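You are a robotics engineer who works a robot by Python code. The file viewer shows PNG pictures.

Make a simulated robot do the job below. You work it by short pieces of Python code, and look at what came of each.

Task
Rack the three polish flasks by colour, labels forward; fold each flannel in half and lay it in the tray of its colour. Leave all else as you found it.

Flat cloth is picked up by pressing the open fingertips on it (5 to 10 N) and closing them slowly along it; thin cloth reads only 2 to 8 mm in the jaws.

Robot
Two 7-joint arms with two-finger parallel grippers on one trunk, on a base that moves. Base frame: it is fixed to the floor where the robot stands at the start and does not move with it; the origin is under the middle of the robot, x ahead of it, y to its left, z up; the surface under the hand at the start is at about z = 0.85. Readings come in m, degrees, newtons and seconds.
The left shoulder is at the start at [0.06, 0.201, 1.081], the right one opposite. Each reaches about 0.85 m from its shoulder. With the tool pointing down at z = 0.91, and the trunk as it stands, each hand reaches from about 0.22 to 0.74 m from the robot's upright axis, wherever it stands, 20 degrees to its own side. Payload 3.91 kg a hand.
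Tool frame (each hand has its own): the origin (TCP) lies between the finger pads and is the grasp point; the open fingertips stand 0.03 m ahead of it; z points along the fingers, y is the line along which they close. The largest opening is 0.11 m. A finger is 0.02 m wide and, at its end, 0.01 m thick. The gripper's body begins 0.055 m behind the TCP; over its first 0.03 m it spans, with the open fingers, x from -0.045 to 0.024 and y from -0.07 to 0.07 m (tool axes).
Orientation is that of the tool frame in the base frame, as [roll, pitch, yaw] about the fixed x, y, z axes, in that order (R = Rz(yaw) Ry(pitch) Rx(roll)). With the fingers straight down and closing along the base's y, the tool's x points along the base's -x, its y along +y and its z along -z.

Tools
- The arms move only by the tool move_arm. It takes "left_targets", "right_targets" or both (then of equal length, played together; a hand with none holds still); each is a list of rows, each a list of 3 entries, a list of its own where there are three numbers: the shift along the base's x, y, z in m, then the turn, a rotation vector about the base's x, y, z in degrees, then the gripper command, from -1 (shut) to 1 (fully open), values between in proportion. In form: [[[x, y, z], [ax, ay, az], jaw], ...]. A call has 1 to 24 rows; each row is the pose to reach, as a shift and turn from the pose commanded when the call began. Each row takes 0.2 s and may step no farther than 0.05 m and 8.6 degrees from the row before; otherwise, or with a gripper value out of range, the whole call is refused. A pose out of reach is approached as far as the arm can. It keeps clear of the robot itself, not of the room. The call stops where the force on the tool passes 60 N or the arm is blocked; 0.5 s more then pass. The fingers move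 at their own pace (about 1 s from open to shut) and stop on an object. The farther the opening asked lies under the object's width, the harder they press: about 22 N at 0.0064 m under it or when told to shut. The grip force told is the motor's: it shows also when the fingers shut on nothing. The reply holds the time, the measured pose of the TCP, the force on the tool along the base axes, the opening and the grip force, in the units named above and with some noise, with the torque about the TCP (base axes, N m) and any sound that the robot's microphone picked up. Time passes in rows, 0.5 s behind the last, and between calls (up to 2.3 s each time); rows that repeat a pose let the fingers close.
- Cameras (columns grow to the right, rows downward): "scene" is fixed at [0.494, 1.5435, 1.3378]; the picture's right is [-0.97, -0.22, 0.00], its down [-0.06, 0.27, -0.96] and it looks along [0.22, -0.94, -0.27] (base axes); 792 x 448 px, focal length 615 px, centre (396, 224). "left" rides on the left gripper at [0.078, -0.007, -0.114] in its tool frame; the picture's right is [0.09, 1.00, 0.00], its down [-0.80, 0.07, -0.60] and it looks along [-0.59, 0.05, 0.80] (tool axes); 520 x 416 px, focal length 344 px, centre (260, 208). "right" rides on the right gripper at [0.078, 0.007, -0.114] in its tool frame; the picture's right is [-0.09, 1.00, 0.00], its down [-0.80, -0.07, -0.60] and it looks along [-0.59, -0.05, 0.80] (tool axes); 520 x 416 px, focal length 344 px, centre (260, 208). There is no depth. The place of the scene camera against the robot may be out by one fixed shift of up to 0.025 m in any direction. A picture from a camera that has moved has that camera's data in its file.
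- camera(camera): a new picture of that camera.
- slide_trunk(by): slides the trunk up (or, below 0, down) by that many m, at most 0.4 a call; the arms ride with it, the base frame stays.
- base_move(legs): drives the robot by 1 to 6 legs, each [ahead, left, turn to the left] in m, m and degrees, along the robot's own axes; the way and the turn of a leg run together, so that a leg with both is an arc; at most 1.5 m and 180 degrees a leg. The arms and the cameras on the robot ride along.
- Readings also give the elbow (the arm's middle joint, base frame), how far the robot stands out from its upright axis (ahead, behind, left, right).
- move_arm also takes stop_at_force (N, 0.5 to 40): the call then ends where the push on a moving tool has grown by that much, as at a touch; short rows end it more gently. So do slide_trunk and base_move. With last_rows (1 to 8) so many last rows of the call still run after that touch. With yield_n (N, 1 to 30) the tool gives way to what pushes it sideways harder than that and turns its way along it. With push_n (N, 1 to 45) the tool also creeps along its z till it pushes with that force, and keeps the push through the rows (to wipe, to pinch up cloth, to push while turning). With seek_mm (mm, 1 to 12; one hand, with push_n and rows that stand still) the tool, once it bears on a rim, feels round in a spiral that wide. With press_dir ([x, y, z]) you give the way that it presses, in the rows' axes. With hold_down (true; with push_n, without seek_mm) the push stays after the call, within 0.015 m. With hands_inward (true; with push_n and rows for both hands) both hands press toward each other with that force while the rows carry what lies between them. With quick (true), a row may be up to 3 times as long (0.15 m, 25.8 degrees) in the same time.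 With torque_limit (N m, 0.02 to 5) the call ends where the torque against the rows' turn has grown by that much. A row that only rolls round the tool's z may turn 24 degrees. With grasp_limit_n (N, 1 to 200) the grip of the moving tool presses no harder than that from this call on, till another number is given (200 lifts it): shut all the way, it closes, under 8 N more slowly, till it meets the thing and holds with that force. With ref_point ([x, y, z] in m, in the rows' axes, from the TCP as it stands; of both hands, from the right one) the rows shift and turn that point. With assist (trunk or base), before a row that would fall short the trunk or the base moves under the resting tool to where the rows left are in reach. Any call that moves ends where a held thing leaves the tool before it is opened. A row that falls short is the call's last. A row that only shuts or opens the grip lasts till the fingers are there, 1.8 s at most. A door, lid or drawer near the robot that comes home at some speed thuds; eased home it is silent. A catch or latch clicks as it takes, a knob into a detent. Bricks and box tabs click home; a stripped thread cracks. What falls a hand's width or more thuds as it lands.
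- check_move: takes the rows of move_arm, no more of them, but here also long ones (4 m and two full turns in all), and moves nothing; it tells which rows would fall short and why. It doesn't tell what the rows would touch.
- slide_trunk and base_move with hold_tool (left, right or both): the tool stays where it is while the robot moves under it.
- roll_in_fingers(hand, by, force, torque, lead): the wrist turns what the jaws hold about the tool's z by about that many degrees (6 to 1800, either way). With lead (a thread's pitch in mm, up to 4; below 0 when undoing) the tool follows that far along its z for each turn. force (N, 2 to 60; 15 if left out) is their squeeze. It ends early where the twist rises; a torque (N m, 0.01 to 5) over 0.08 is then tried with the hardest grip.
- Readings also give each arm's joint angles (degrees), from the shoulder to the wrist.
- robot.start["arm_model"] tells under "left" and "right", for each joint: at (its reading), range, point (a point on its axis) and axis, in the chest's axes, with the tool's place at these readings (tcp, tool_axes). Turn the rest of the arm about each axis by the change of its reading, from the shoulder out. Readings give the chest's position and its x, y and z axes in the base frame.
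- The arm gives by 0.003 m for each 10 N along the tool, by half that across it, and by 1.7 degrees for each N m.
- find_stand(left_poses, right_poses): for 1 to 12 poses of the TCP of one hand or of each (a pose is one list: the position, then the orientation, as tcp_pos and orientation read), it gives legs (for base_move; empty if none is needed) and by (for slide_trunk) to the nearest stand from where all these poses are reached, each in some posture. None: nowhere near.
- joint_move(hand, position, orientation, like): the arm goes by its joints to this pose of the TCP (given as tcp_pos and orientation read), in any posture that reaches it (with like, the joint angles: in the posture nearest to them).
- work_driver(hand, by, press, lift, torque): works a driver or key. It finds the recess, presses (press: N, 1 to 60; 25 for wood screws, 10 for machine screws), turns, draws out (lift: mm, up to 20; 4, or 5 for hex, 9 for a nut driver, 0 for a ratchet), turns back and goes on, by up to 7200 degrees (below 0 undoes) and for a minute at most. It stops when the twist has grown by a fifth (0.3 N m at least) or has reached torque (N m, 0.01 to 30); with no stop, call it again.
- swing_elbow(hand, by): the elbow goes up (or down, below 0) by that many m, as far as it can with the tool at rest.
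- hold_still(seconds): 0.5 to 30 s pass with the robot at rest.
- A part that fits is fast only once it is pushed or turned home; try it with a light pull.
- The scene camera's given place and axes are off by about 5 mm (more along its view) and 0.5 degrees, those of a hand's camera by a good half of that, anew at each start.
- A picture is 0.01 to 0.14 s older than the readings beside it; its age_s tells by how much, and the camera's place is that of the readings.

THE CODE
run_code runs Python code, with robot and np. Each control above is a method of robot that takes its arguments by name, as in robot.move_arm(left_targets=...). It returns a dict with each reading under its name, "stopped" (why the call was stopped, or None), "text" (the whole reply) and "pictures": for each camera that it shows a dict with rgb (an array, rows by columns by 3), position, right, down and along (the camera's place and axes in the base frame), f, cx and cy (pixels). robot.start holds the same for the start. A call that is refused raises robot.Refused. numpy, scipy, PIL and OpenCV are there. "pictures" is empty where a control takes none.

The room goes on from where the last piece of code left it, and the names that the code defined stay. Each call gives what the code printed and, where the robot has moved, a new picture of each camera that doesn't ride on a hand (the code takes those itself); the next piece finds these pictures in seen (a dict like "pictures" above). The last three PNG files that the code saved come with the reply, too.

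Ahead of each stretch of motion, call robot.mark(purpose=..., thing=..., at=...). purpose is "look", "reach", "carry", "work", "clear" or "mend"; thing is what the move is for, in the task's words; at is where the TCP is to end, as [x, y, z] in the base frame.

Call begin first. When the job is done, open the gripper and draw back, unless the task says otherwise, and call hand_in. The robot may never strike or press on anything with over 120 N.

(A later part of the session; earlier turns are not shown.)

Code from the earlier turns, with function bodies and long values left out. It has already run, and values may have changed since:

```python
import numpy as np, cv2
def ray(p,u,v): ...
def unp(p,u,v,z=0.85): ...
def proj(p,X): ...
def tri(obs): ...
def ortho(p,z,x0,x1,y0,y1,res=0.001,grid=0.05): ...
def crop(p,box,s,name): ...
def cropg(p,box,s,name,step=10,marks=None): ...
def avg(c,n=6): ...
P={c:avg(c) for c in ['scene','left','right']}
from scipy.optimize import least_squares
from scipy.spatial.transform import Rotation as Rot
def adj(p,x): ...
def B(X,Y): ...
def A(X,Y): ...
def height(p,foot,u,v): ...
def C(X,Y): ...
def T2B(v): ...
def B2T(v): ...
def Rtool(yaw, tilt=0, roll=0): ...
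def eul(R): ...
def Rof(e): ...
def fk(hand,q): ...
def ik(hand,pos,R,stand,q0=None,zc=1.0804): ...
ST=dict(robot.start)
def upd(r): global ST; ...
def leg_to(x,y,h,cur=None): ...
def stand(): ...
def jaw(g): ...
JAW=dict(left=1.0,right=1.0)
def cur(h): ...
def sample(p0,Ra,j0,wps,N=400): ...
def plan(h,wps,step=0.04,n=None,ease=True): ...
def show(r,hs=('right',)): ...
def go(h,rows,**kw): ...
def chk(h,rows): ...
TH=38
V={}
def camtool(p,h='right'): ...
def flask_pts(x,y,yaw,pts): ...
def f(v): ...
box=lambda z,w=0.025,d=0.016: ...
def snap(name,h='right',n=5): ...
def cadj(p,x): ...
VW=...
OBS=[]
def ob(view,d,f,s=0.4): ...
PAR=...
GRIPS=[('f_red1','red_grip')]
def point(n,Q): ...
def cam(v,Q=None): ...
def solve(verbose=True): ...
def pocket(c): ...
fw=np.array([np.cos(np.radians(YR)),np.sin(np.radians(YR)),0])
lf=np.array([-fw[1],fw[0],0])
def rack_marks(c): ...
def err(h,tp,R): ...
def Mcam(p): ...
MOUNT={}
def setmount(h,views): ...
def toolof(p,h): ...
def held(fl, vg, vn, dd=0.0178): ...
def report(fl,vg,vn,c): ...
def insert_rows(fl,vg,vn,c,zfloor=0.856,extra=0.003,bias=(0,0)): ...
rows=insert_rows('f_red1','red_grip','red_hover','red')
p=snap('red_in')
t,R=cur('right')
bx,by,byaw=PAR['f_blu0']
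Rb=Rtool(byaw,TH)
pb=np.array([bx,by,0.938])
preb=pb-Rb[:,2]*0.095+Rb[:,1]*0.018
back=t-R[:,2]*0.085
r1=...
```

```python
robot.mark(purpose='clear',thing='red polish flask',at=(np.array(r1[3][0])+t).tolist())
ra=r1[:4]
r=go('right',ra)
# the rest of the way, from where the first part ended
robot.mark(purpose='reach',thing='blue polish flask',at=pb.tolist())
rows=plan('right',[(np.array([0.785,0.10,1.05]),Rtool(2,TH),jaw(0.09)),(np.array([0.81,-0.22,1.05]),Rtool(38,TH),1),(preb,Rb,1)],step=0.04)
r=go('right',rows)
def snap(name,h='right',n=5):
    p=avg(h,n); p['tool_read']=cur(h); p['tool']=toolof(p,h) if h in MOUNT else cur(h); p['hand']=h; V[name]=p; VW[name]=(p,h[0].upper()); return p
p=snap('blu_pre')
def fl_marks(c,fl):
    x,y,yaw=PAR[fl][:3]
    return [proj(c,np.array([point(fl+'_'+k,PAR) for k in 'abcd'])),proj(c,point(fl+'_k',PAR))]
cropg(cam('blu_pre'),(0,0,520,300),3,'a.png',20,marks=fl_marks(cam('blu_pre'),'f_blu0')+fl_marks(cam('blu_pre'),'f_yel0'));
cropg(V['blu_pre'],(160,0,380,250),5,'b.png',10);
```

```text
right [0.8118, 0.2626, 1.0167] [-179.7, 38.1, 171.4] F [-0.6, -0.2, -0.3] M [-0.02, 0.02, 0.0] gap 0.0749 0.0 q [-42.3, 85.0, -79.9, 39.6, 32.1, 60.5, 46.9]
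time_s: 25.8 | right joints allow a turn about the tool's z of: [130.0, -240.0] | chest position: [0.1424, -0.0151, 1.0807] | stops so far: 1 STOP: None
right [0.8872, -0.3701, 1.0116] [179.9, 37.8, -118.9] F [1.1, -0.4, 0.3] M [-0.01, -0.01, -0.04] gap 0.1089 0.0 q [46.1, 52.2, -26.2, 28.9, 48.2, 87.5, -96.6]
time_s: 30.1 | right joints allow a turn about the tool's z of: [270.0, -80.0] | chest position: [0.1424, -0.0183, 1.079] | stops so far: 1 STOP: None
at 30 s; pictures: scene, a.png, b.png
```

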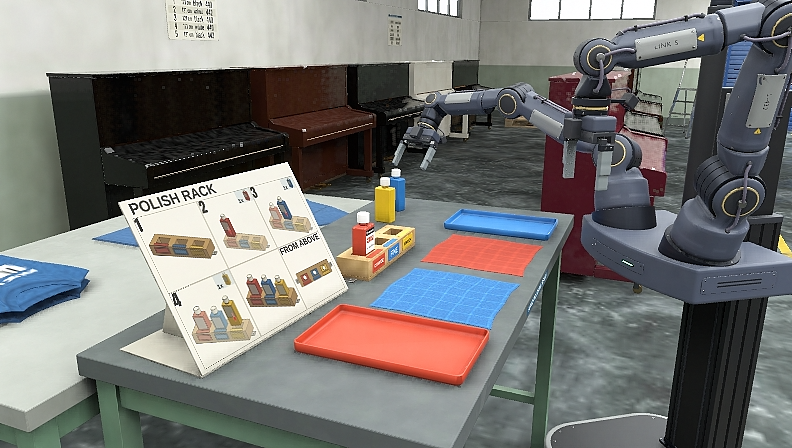

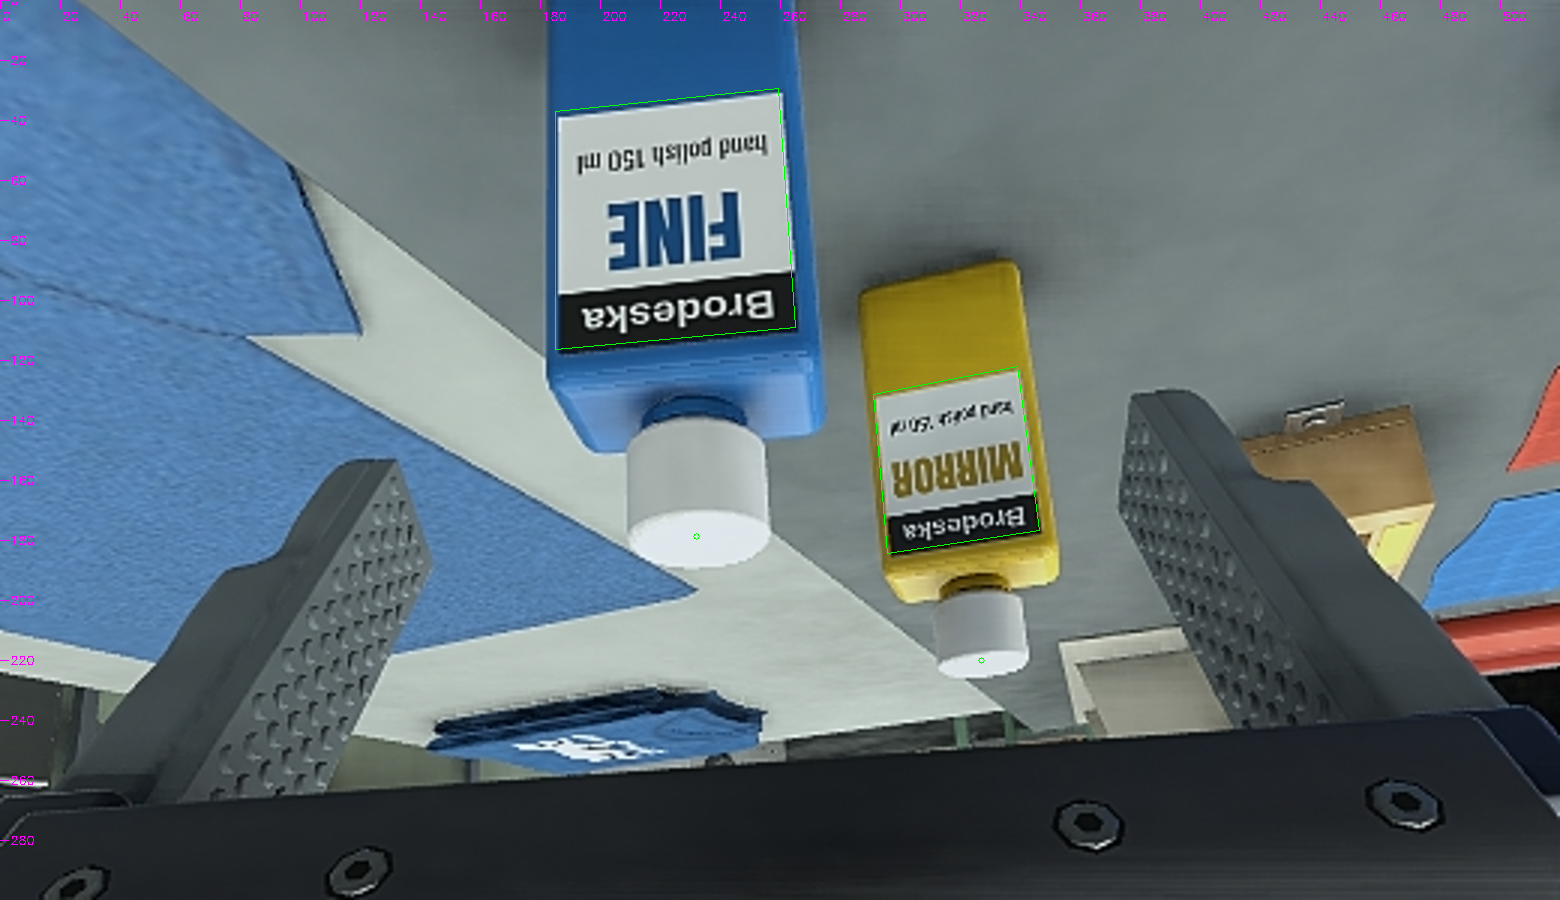

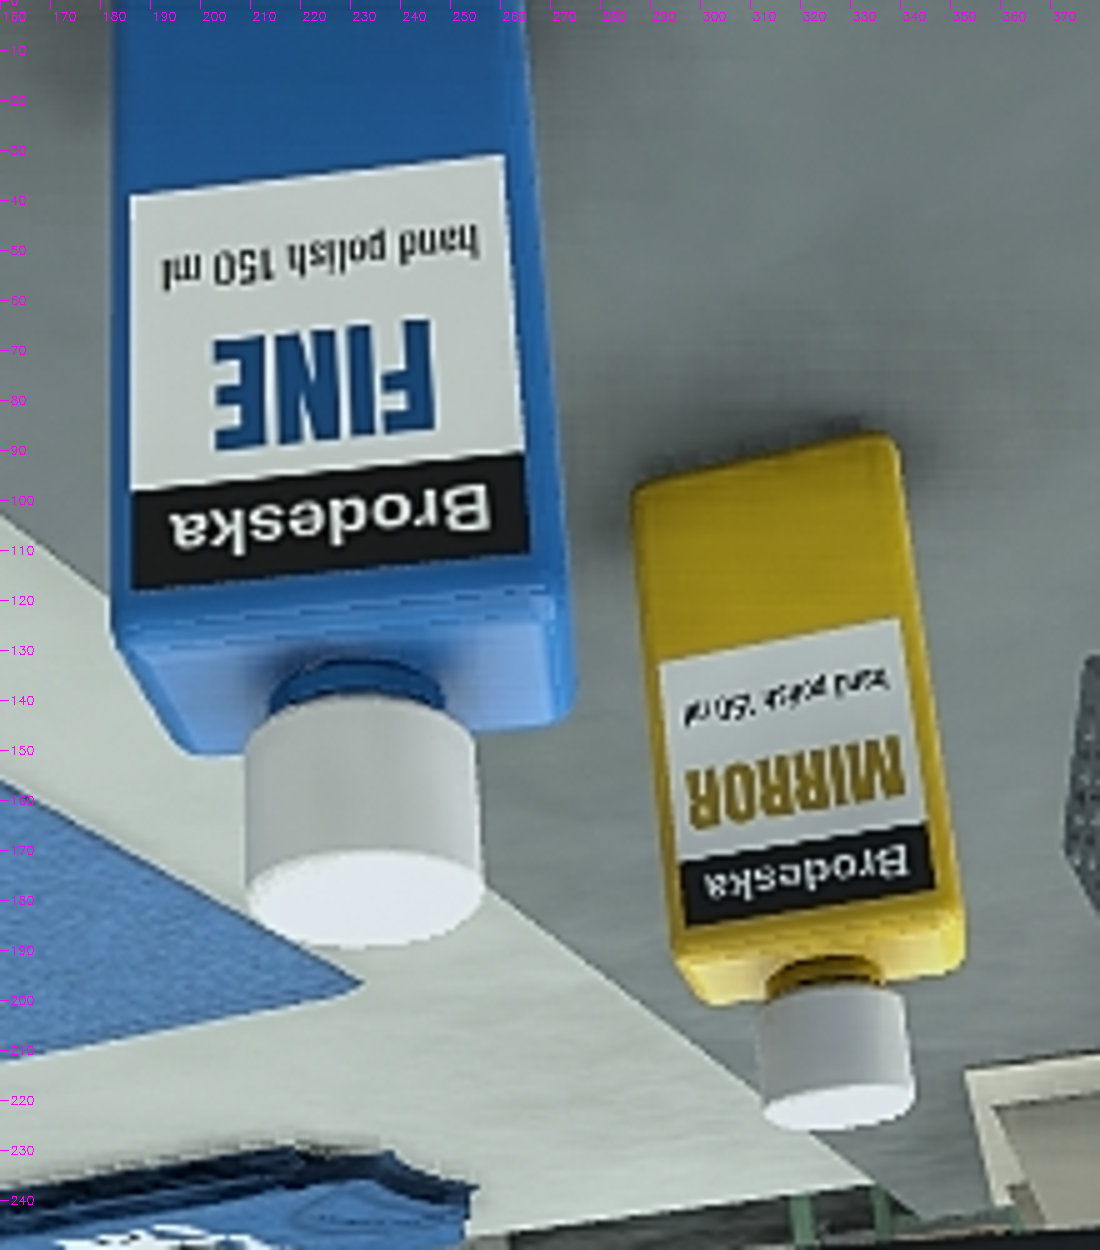

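```python
ob('blu_pre',{'f_blu0_a':(131,197),'f_blu0_b':(503,154),'f_blu0_c':(530,552),'f_blu0_d':(133,591),'f_blu0_k':(366,899),'f_yel0_a':(659,663),'f_yel0_b':(898,617),'f_yel0_c':(935,888),'f_yel0_d':(686,927),'f_yel0_k':(839,1106)},lambda X,Y:(160+X/5,Y/5),0.4)
ob('red_in',dict(tFL=(1209,53),tBL=(1065,397),rFL=(948,202),rFR=(523,240),bFL=(286,263),bBL=(395,395),bBR=(72,421)),lambda X,Y:(X/3,Y/3),0.6)
import inspect
def solve(verbose=True):
    for v in VW:
        if v!='scene' and 'v_'+v not in PAR: PAR['v_'+v]=np.zeros(6)
    ks=list(PAR); sz=np.cumsum([0]+[len(PAR[k]) for k in ks])
    un=lambda x:{k:x[sz[i]:sz[i+1]] for i,k in enumerate(ks)}
    names=set(o[1] for o in OBS)
    def f(x):
        Q=un(x); C={v:cam(v,Q) for v in VW}; pts={n:point(n,Q) for n in names}
        r=[(proj(C[v],pts[n])-uv)/s for v,n,uv,s in OBS]
        r+=[Q['camS']/np.r_[[0.015]*3,[np.radians(.4)]*3]]+[Q[c]/np.r_[[0.003]*3,[np.radians(.3)]*3] for c in ['camR','camL']]
        r+=[Q[k]/np.r_[[0.0007]*3,[np.radians(.08)]*3] for k in ks if k.startswith('v_')]
        r+=[(Q['zt']-0.85)/0.003]
        for fl,v in GRIPS:
            t,R=toolof(cadj(VW[v][0],Q['v_'+v]),'right'); x,y,yaw=Q[fl][:3]
            r+=[[(np.array([x,y,t[2]])-t)@R[:,1]/0.0004,(yaw-np.degrees(np.arctan2(-R[0,1],R[1,1])))/0.4]]
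        return np.concatenate([np.ravel(a) for a in r])
    s=least_squares(f,np.concatenate([PAR[k] for k in ks]),x_scale='jac',loss='soft_l1',f_scale=2,max_nfev=12)
    PAR.update(un(s.x)); sd=un(np.sqrt(np.diag(np.linalg.pinv(s.jac.T@s.jac,rcond=1e-15))))
    if verbose:
        for k in ks:
            if k[0] in 'frlz' or k=='camR': print(k,PAR[k],'+-',sd[k])
        res=s.fun[:2*len(OBS)].reshape(-1,2); print('rms',res.std(),[(o[0],o[1],e.round(1)) for o,e in zip(OBS,res) if np.abs(e).max()>2])
solve()
def settool(v,h='right'):
    t,R=toolof(cadj(VW[v][0],PAR['v_'+v]),h); ST[h+'_tcp_pos']=t.tolist(); ST[h+'_orientation']=eul(R).tolist()
settool('blu_pre')
bx,by,byaw=PAR['f_blu0']; Rb=Rtool(byaw,TH); pb=np.array([bx,by,0.938])-0.0025*np.array([np.cos(np.radians(byaw)),np.sin(np.radians(byaw)),0])
rows=plan('right',[(pb-Rb[:,2]*0.03+Rb[:,1]*0.002,Rb,jaw(0.085)),(pb,Rb,jaw(0.072))],step=0.025)
rows+= [[rows[-1][0],rows[-1][1],jaw(0.072)],[rows[-1][0],rows[-1][1],-1]]
chk('right',rows)
robot.mark(purpose='reach',thing='blue polish flask',at=pb.tolist())
r=go('right',rows); print(pb)
p=snap('blu_grip')
cropg(p,(170,0,340,260),5,'a.png',10);
```

```text
camR [ 0.0021  0.0002 -0.0003  0.0033  0.002   0.0047] +- [0.0005 0.0016 0.0015 0.0017 0.0018 0.0011]
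zt [0.8501] +- [0.0016]
rack [ 0.8568  0.1663 -9.3377  0.0479 -0.0398  0.04    0.2909  0.0569  0.0366  0.0902] +- [0.0012 0.0006 0.1094 0.0005 0.0002 0.0002 0.0009 0.0002 0.0002 0.0003]
lab [0.023  0.0437 0.0986 0.019  0.1315] +- [0.0001 0.0008 0.0007 0.0008 0.0006]
f_red0 [ 0.7841 -0.2917 31.6359] +- [0.0012 0.001  0.4512]
f_red1 [ 0.7846 -0.2924 31.5234] +- [0.0012 0.001  0.3854]
f_blu0 [ 0.9295 -0.3267 61.7882] +- [0.0011 0.001  0.3814]
f_yel0 [ 0.9282 -0.1817 74.0425] +- [0.0012 0.0012 0.8354]
rms 0.5455531278552042 []
every row is in reach
right [0.9297, -0.3283, 0.9376] [179.8, 38.1, -118.3] F [-0.6, -0.6, 1.7] M [-0.01, -0.02, -0.01] gap 0.0536 22.1 q [45.6, 65.0, -24.2, 17.4, 48.4, 83.3, -92.9]
time_s: 32.8 | right joints allow a turn about the tool's z of: [260.0, -80.0] | chest position: [0.1423, -0.0182, 1.079] | stops so far: 1 STOP: None
[ 0.9284 -0.3289  0.938 ]
at 33 s; pictures: scene, a.png
```

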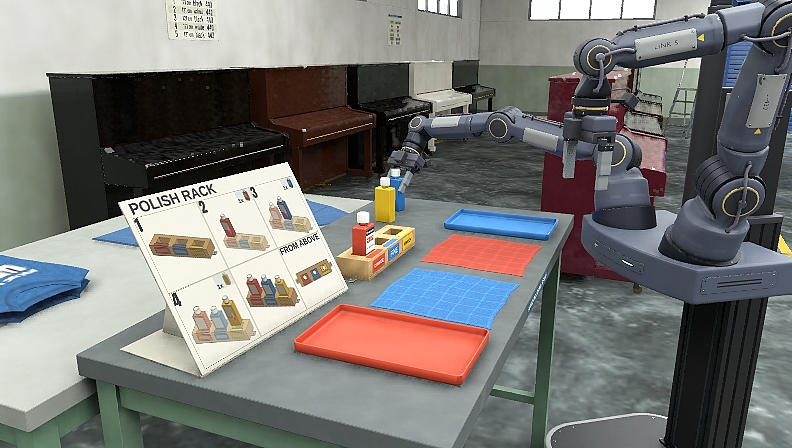

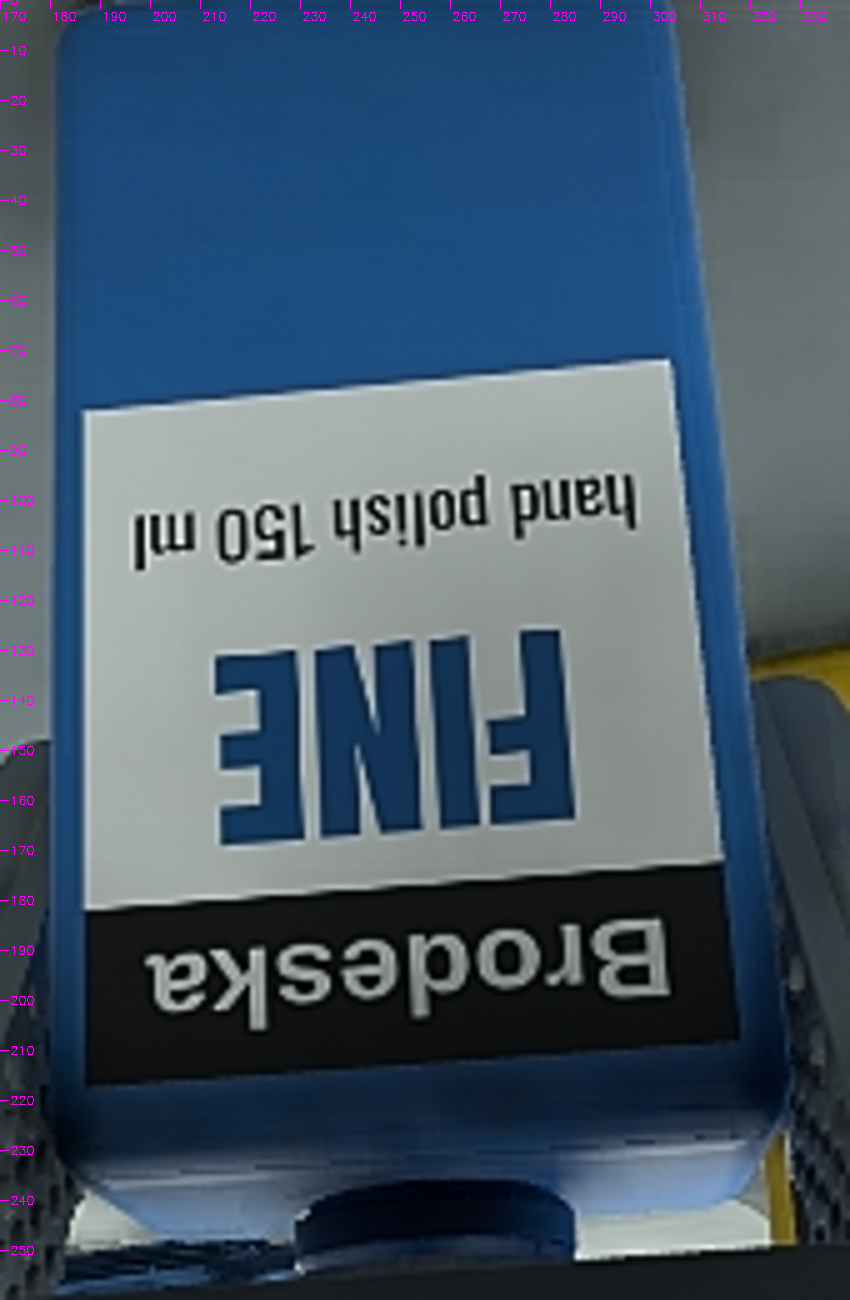

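```python
ob('blu_grip',{'f_blu1_a':(83,412),'f_blu1_b':(670,358),'f_blu1_c':(741,1039),'f_blu1_d':(86,1088)},lambda X,Y:(170+X/5,Y/5),0.4)
PAR['f_blu1']=PAR['f_blu0'].copy(); GRIPS.append(('f_blu1','blu_grip')); solve()
settool('blu_grip')
def hover_pose(fl,vg,c,zb=0.907):
    t,R=toolof(cadj(VW[vg][0],PAR['v_'+vg]),'right'); h=held(fl,vg,vg)
    Rz=Rot.from_euler('z',PAR['rack'][2]-PAR[fl][2],degrees=True).as_matrix()
    return pocket(c)+[0,0,zb]+Rz@(t-h[0]),Rz@R
tgt,Rr=hover_pose('f_blu1','blu_grip','blue'); print(tgt,eul(Rr))
p0,Rb=cur('right')
rows=plan('right',[(p0+[-0.012,0.004,0.025],Rb,-1),(np.array([0.84,-0.275,1.005]),Rtool(45,TH),-1),(np.array([0.81,-0.10,1.012]),Rtool(18,TH),-1),(np.array([0.838,0.09,1.006]),Rtool(-6,TH),-1),(tgt,Rr,-1)],step=0.035); print(len(rows)); chk('right',rows)
robot.mark(purpose='carry',thing='blue polish flask',at=[tgt[0],tgt[1],0.946])
r=go('right',rows)
p=snap('blu_hover'); PAR['v_blu_hover']=np.zeros(6)
cropg(cam('blu_hover'),(0,0,520,300),3,'a.png',20,marks=rack_marks(cam('blu_hover')))
cropg(p,(0,0,200,100),7,'b.png',10)
cropg(p,(170,0,340,260),5,'c.png',10);
```

```text
camR [ 0.0021  0.0002 -0.0003  0.0029  0.0021  0.0041] +- [0.0004 0.0016 0.0014 0.0017 0.0017 0.001 ]
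zt [0.85] +- [0.0016]
rack [ 0.8567  0.1663 -9.3162  0.0479 -0.0399  0.04    0.2909  0.0569  0.0366  0.0902] +- [0.0012 0.0006 0.1063 0.0005 0.0002 0.0002 0.0009 0.0002 0.0002 0.0003]
lab [0.023  0.0438 0.0987 0.0191 0.1315] +- [0.0001 0.0007 0.0006 0.0008 0.0006]
f_red0 [ 0.7841 -0.2917 31.6789] +- [0.0012 0.001  0.45  ]
f_red1 [ 0.7846 -0.2925 31.5434] +- [0.0012 0.0009 0.3746]
f_blu0 [ 0.9296 -0.3267 61.8176] +- [0.001  0.001  0.3804]
f_yel0 [ 0.9282 -0.1817 74.103 ] +- [0.0012 0.0012 0.8317]
f_blu1 [ 0.9301 -0.3263 61.7125] +- [0.001  0.0014 0.3143]
rms 0.5492532500946911 []
[0.856  0.1664 0.9949] [179.7949  38.1373 170.7852]
20
every row is in reach
right [0.8557, 0.1667, 0.9961] [-179.7, 38.0, 171.0] F [0.0, 0.3, -1.4] M [0.0, 0.01, 0.0] gap 0.0539 21.8 q [-40.6, 83.4, -83.9, 55.4, 43.1, 49.6, 30.5]
time_s: 37.2 | right joints allow a turn about the tool's z of: [150.0, -240.0] | chest position: [0.1428, -0.0163, 1.0805] | stops so far: 1 STOP: None
at 37 s; pictures: scene, a.png, b.png, c.png
```

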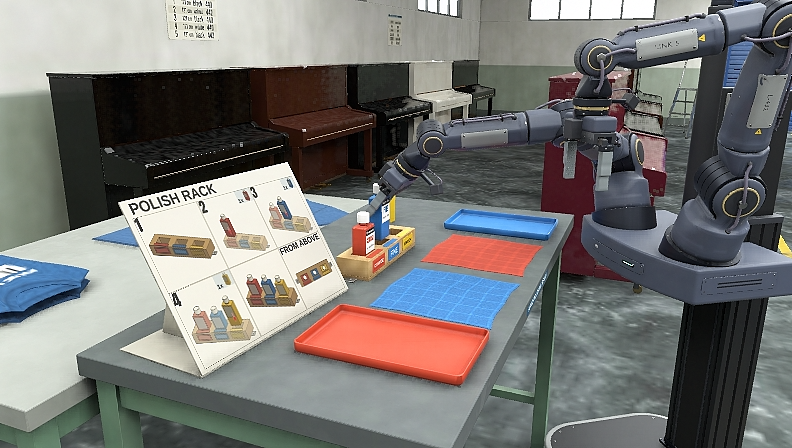

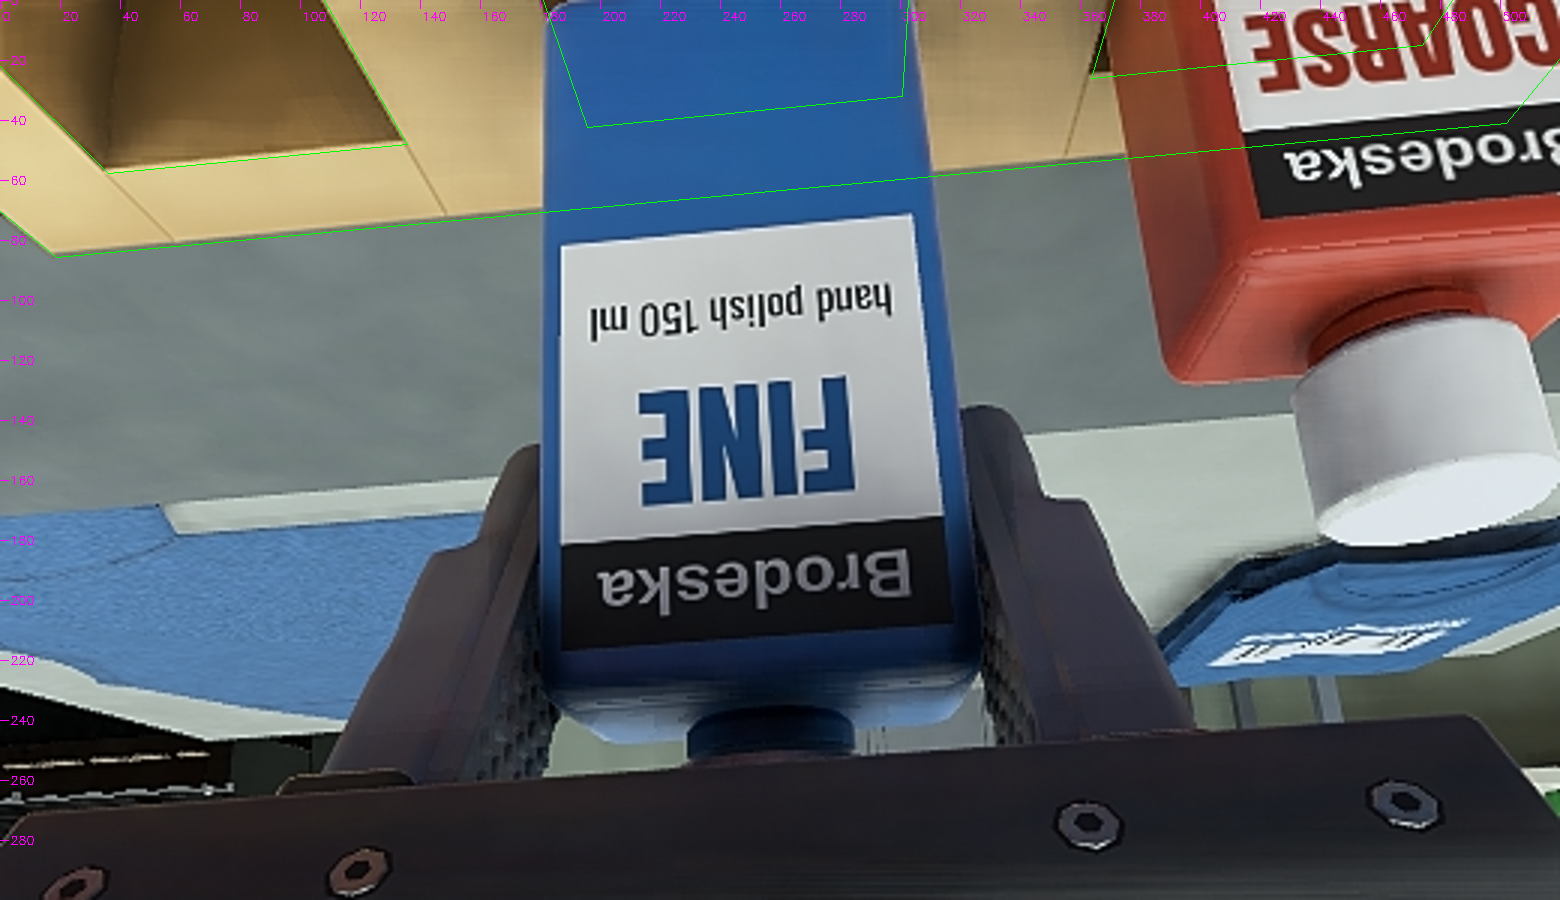

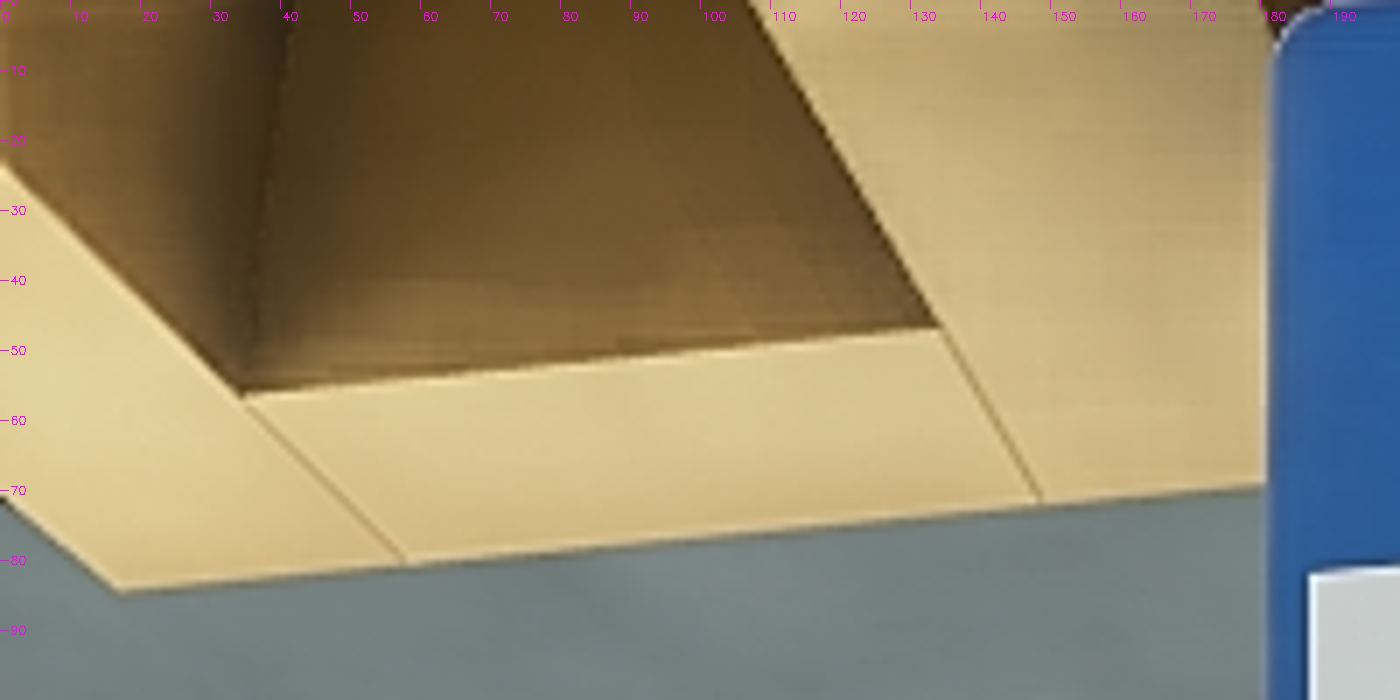

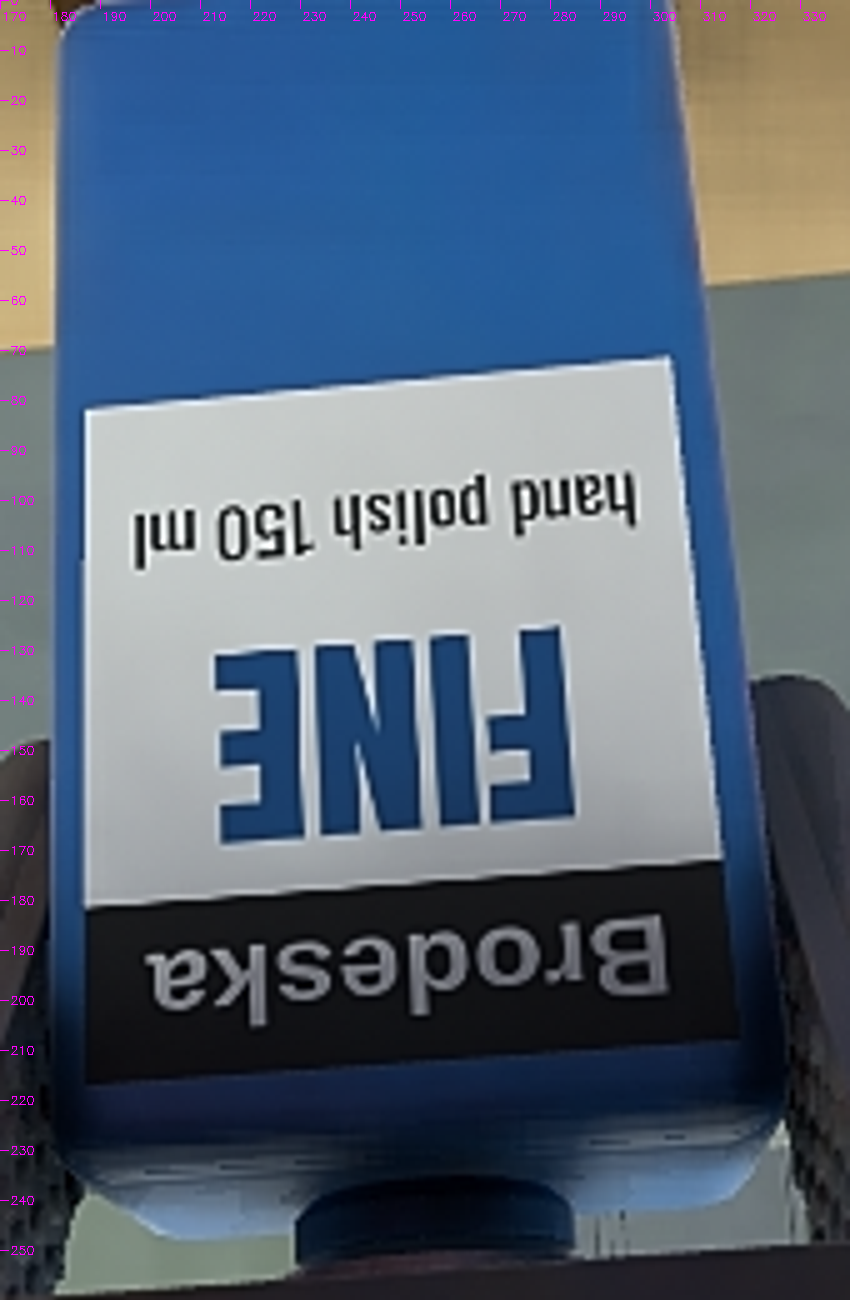

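```python
ob('blu_hover',dict(yBR=(241,397),yBL=(941,326),tBR=(119,593)),lambda X,Y:(X/7,Y/7))
ob('blu_hover',dict(rBR=(1089,74)),lambda X,Y:(X/3,Y/3),0.6)
solve(False)
report('f_blu1','blu_grip','blu_hover','blue')
V['blu_hover']['tool']=toolof(cadj(V['blu_hover'],PAR['v_blu_hover']),'right')
rows=insert_rows('f_blu1','blu_grip','blu_hover','blue',zfloor=0.858,bias=(0.0003,0))
r=go('right',rows,stop_at_force=5)
p=snap('blu_in'); PAR['v_blu_in']=np.zeros(6)
report('f_blu1','blu_grip','blu_in','blue')
cropg(cam('blu_in'),(0,0,520,300),3,'a.png',20,marks=rack_marks(cam('blu_in')));
```

```text
bottom off (fw,lf) mm -1.4 0.4 z 0.9076 lean fw,lf deg 0.18 0.33 yaw err -0.12
shift [ 0.0012 -0.0012] turn [ 0.2958 -0.2285  0.1247] depth 0.052600609301343804
right [0.8569, 0.1654, 0.9464] [179.6, 38.3, 170.6] F [0.5, -0.3, -0.1] M [-0.01, -0.02, 0.01] gap 0.0539 22.3 q [-39.5, 86.7, -80.8, 57.7, 44.1, 43.4, 31.0]
time_s: 40.4 | right joints allow a turn about the tool's z of: [150.0, -250.0] | chest position: [0.1427, -0.0164, 1.0805] | stops so far: 1 | stopped in row 12 (right hand): the force on the tool changed by as much as was asked; the commanded pose now lies on the row's line, as far along as the tool got STOP: stopped in row 12 (right hand): the force on the tool changed by as much as was asked; the commanded pose now lies on the row's line, as far along as the tool got
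bottom off (fw,lf) mm 0.7 -1.4 z 0.8585 lean fw,lf deg -0.04 -0.25 yaw err -0.02
at 40 s; pictures: scene, a.png
```

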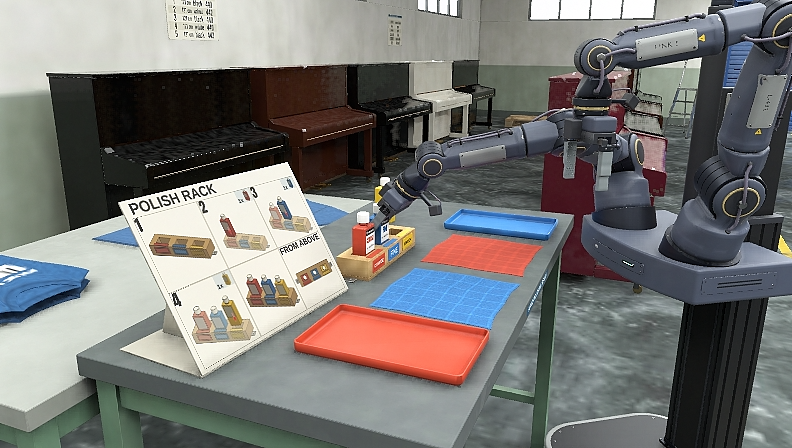

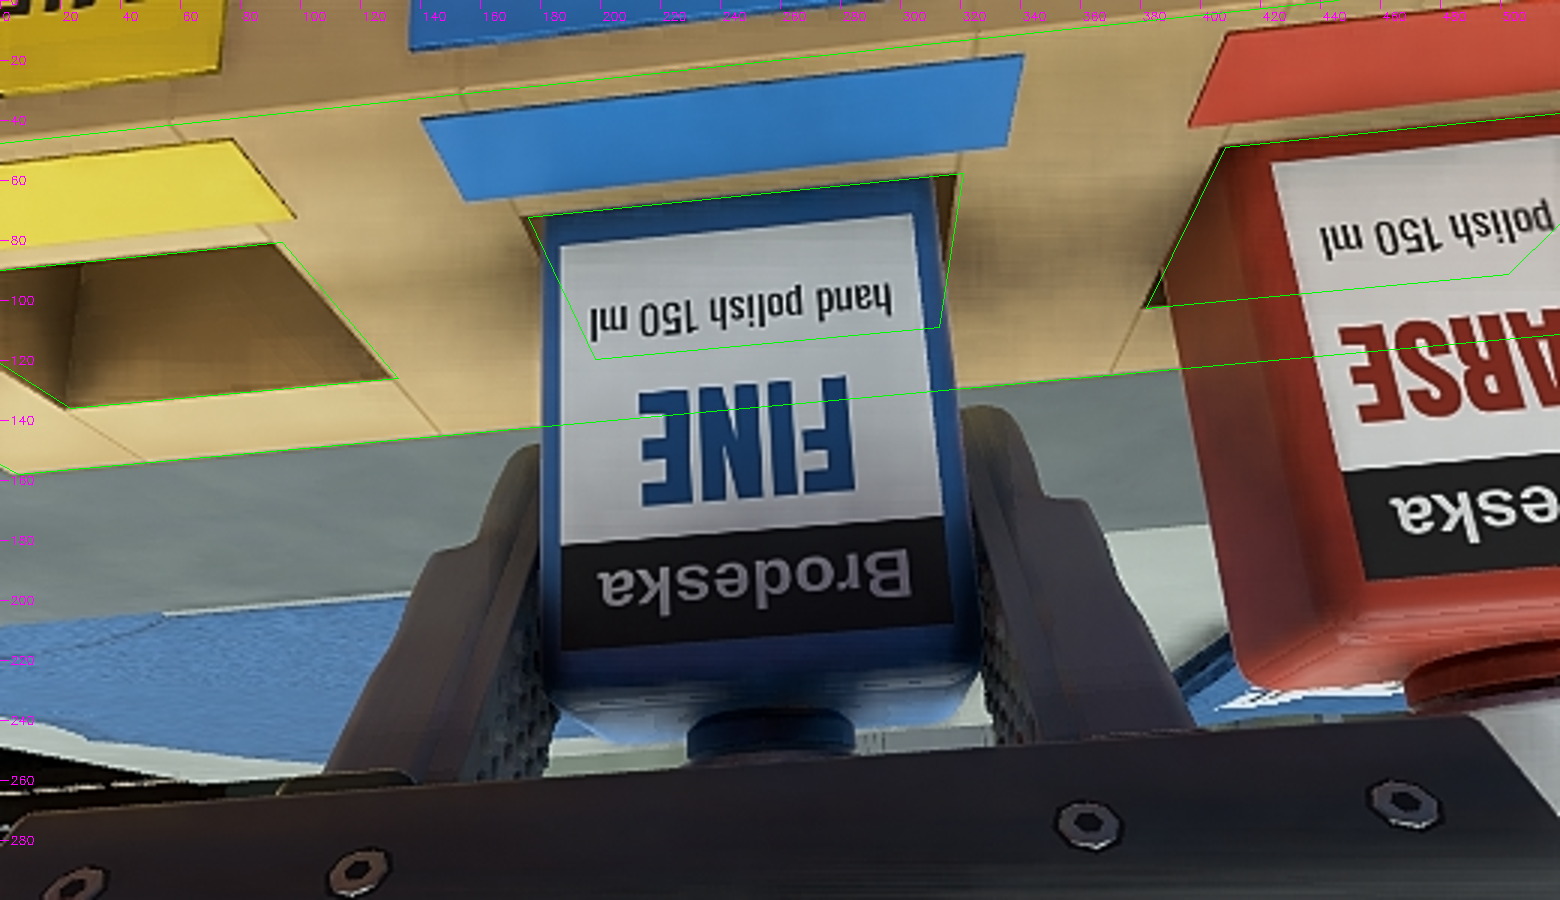

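```python
def plan2(h,wps,steps,j0=None,start=None):
    # rows along a smooth path through wps; steps: row length at the start and at each waypoint
    p0,Ra=cur(h) if start is None else start
    pp,rr,jj=sample(p0,Ra,JAW[h] if j0 is None else j0,wps)
    ds=np.maximum(np.linalg.norm(np.diff(pp,axis=0),axis=1),np.degrees(np.linalg.norm(np.diff(rr,axis=0),axis=1))*0.0058)+1e-9
    s=np.r_[0,np.cumsum(ds)]
    sw=[0]+[s[np.argmin(np.linalg.norm(pp-np.array(w[0]),axis=1))] for w in wps]; sw[-1]=s[-1]
    tau=np.r_[0,np.cumsum(ds/np.interp((s[1:]+s[:-1])/2,sw,steps))]
    n=int(np.ceil(tau[-1])); u=np.interp(np.arange(1,n+1)/n*tau[-1],tau,s)
    return [[[float(np.interp(x,s,pp[:,k])-p0[k]) for k in range(3)],[float(np.degrees(np.interp(x,s,rr[:,k]))) for k in range(3)],float(np.interp(x,s,jj))] for x in u]
def release_back(thing,g=0.068,dist=0.085):
    t,R=cur('right'); j=jaw(g); d=-R[:,2]
    rows=[[[0,0,0],[0,0,0],j]]+[[(d*dist*k).tolist(),[0,0,0],j] for k in (0.15,0.45,0.78,1)]
    robot.mark(purpose='clear',thing=thing,at=(t+d*dist).tolist())
    return go('right',rows)
release_back('blue polish flask')
yx,yy,yyaw=PAR['f_yel0']; Ry=Rtool(yyaw,TH); py=np.array([yx,yy,0.9375])-0.003*np.array([np.cos(np.radians(yyaw)),np.sin(np.radians(yyaw)),0])
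rows=plan2('right',[(np.array([0.79,0.05,1.045]),Rtool(10,TH),jaw(0.08)),(np.array([0.85,-0.19,1.045]),Rtool(57,TH),jaw(0.09)),(py-Ry[:,2]*0.085,Ry,jaw(0.09)),(py-Ry[:,2]*0.04,Ry,jaw(0.085)),(py,Ry,jaw(0.074))],[0.025,0.044,0.042,0.025,0.022,0.012])
rows+= [[rows[-1][0],rows[-1][1],jaw(0.074)],[rows[-1][0],rows[-1][1],-1]]
print(len(rows)); chk('right',rows)
t=cur('right')[0]; print(np.round([np.r_[np.array(x[0])+t,x[1][2]] for x in rows],3))
robot.mark(purpose='reach',thing='yellow polish flask',at=py.tolist())
r=go('right',rows); print(py)
p=snap('yel_grip')
cropg(p,(170,0,340,260),5,'a.png',10);
```

```text
right [0.8042, 0.1731, 1.0119] [179.7, 38.3, 170.5] F [-0.1, -0.3, 0.1] M [-0.02, -0.01, 0.03] gap 0.0676 0.1 q [-50.3, 80.7, -82.6, 67.0, 41.0, 46.9, 30.4]
time_s: 42.1 | right joints allow a turn about the tool's z of: [150.0, -250.0] | chest position: [0.1426, -0.0164, 1.0805] | stops so far: 1 STOP: None
20
every row is in reach
[[ 0.799  0.148  1.021  3.639]
 [ 0.795  0.12   1.031  8.005]
 [ 0.791  0.085  1.041 13.41 ]
 [ 0.79   0.044  1.045 20.297]
 [ 0.793  0.001  1.045 27.717]
 [ 0.799 -0.042  1.045 35.098]
 [ 0.808 -0.083  1.045 42.478]
 [ 0.819 -0.121  1.045 49.804]
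 [ 0.832 -0.154  1.045 57.078]
 [ 0.846 -0.183  1.045 64.299]
 [ 0.863 -0.204  1.042 71.193]
 [ 0.883 -0.22   1.031 77.127]
 [ 0.904 -0.232  1.017 82.041]
 [ 0.916 -0.231  0.996 83.421]
 [ 0.919 -0.216  0.978 83.421]
 [ 0.922 -0.203  0.962 83.421]
 [ 0.925 -0.193  0.948 83.421]
 [ 0.927 -0.185  0.938 83.421]
 [ 0.927 -0.185  0.938 83.421]
 [ 0.927 -0.185  0.938 83.421]]
right [0.9269, -0.1843, 0.9389] [179.4, 37.9, -106.0] F [-0.3, 0.5, 0.2] M [-0.04, -0.03, 0.01] gap 0.0537 21.7 q [29.3, 60.8, -26.9, 34.1, 47.5, 77.5, -99.0]
time_s: 47.8 | right joints allow a turn about the tool's z of: [270.0, -70.0] | chest position: [0.1435, -0.0186, 1.0799] | stops so far: 1 STOP: None
[ 0.9273 -0.1845  0.9375]
at 48 s; pictures: scene, a.png
```

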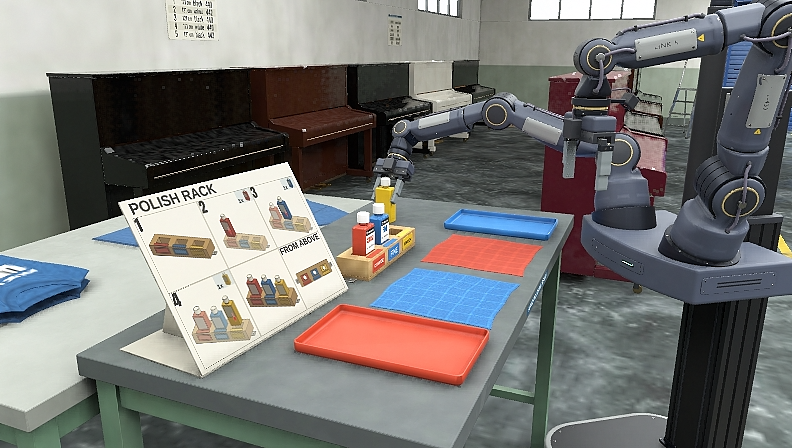

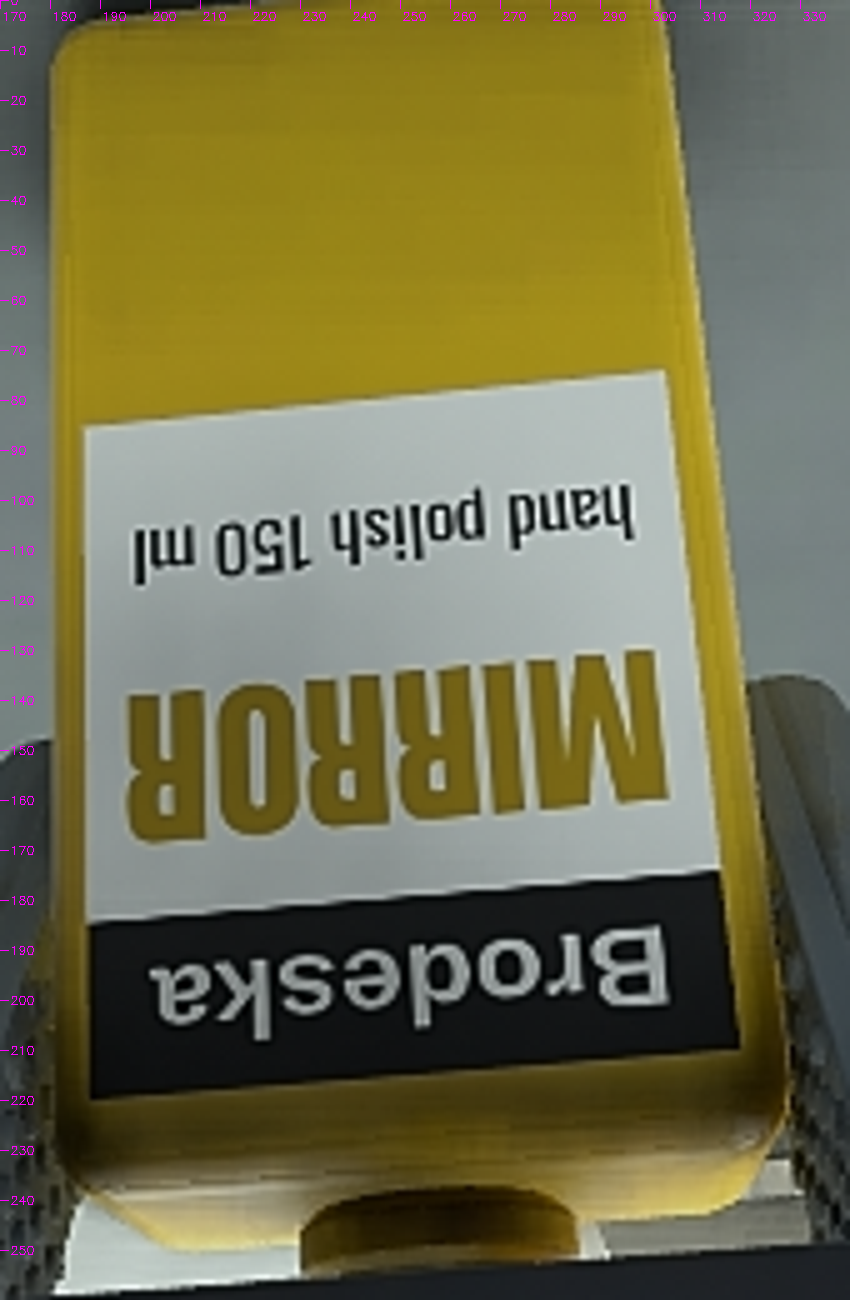

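```python
ob('yel_grip',{'f_yel1_a':(84,429),'f_yel1_b':(664,369),'f_yel1_c':(741,1047),'f_yel1_d':(90,1101)},lambda X,Y:(170+X/5,Y/5),0.4)
PAR['f_yel1']=PAR['f_yel0'].copy(); GRIPS.append(('f_yel1','yel_grip')); solve()
settool('yel_grip')
tgt,Rr=hover_pose('f_yel1','yel_grip','yellow'); print(tgt,eul(Rr))
p0,Ry=cur('right')
rows=plan2('right',[(p0+[-0.006,0.002,0.025],Ry,-1),(np.array([0.875,-0.10,1.005]),Rtool(42,TH),-1),(np.array([0.842,0.02,1.004]),Rtool(2,TH),-1),(tgt,Rr,-1)],[0.015,0.03,0.04,0.035,0.01]); print(len(rows)); chk('right',rows)
robot.mark(purpose='carry',thing='yellow polish flask',at=[tgt[0],tgt[1],0.946])
r=go('right',rows)
p=snap('yel_hover'); PAR['v_yel_hover']=np.zeros(6)
cropg(cam('yel_hover'),(0,0,520,300),3,'a.png',20,marks=rack_marks(cam('yel_hover')))
cropg(p,(100,0,390,100),5,'b.png',10)
cropg(p,(170,0,340,260),5,'c.png',10);
```

```text
camR [ 0.0021  0.0002 -0.0002  0.003   0.0021  0.0042] +- [0.0004 0.0016 0.0014 0.0017 0.0017 0.0009]
zt [0.85] +- [0.0016]
rack [ 0.8567  0.1662 -9.3261  0.0478 -0.0399  0.04    0.2909  0.0569  0.0366  0.0902] +- [0.0012 0.0005 0.1016 0.0005 0.0002 0.0002 0.0009 0.0002 0.0002 0.0003]
lab [0.0229 0.0437 0.0986 0.019  0.1314] +- [0.0001 0.0007 0.0006 0.0008 0.0006]
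f_red0 [ 0.7842 -0.2917 31.6793] +- [0.0012 0.0009 0.4481]
f_red1 [ 0.7846 -0.2924 31.5398] +- [0.0012 0.0009 0.3728]
f_blu0 [ 0.9296 -0.3266 61.8114] +- [0.001  0.001  0.3788]
f_yel0 [ 0.9282 -0.1816 74.0929] +- [0.0011 0.0011 0.8309]
f_blu1 [ 0.9302 -0.3262 61.7066] +- [0.001  0.0014 0.3126]
f_yel1 [ 0.9266 -0.1804 74.3956] +- [0.0008 0.0015 0.306 ]
rms 0.5362737139132526 []
[0.8403 0.0775 0.9943] [179.4388  38.0384 170.1996]
17
every row is in reach
right [0.841, 0.078, 0.9974] [179.6, 38.0, 170.6] F [0.3, 0.0, -1.6] M [0.0, 0.01, 0.0] gap 0.0537 22.1 q [-44.2, 76.5, -82.5, 76.0, 49.8, 38.9, 12.5]
time_s: 51.7 | right joints allow a turn about the tool's z of: [170.0, -250.0] | chest position: [0.1436, -0.0179, 1.0814] | stops so far: 1 STOP: None
at 52 s; pictures: scene, a.png, b.png, c.png
```

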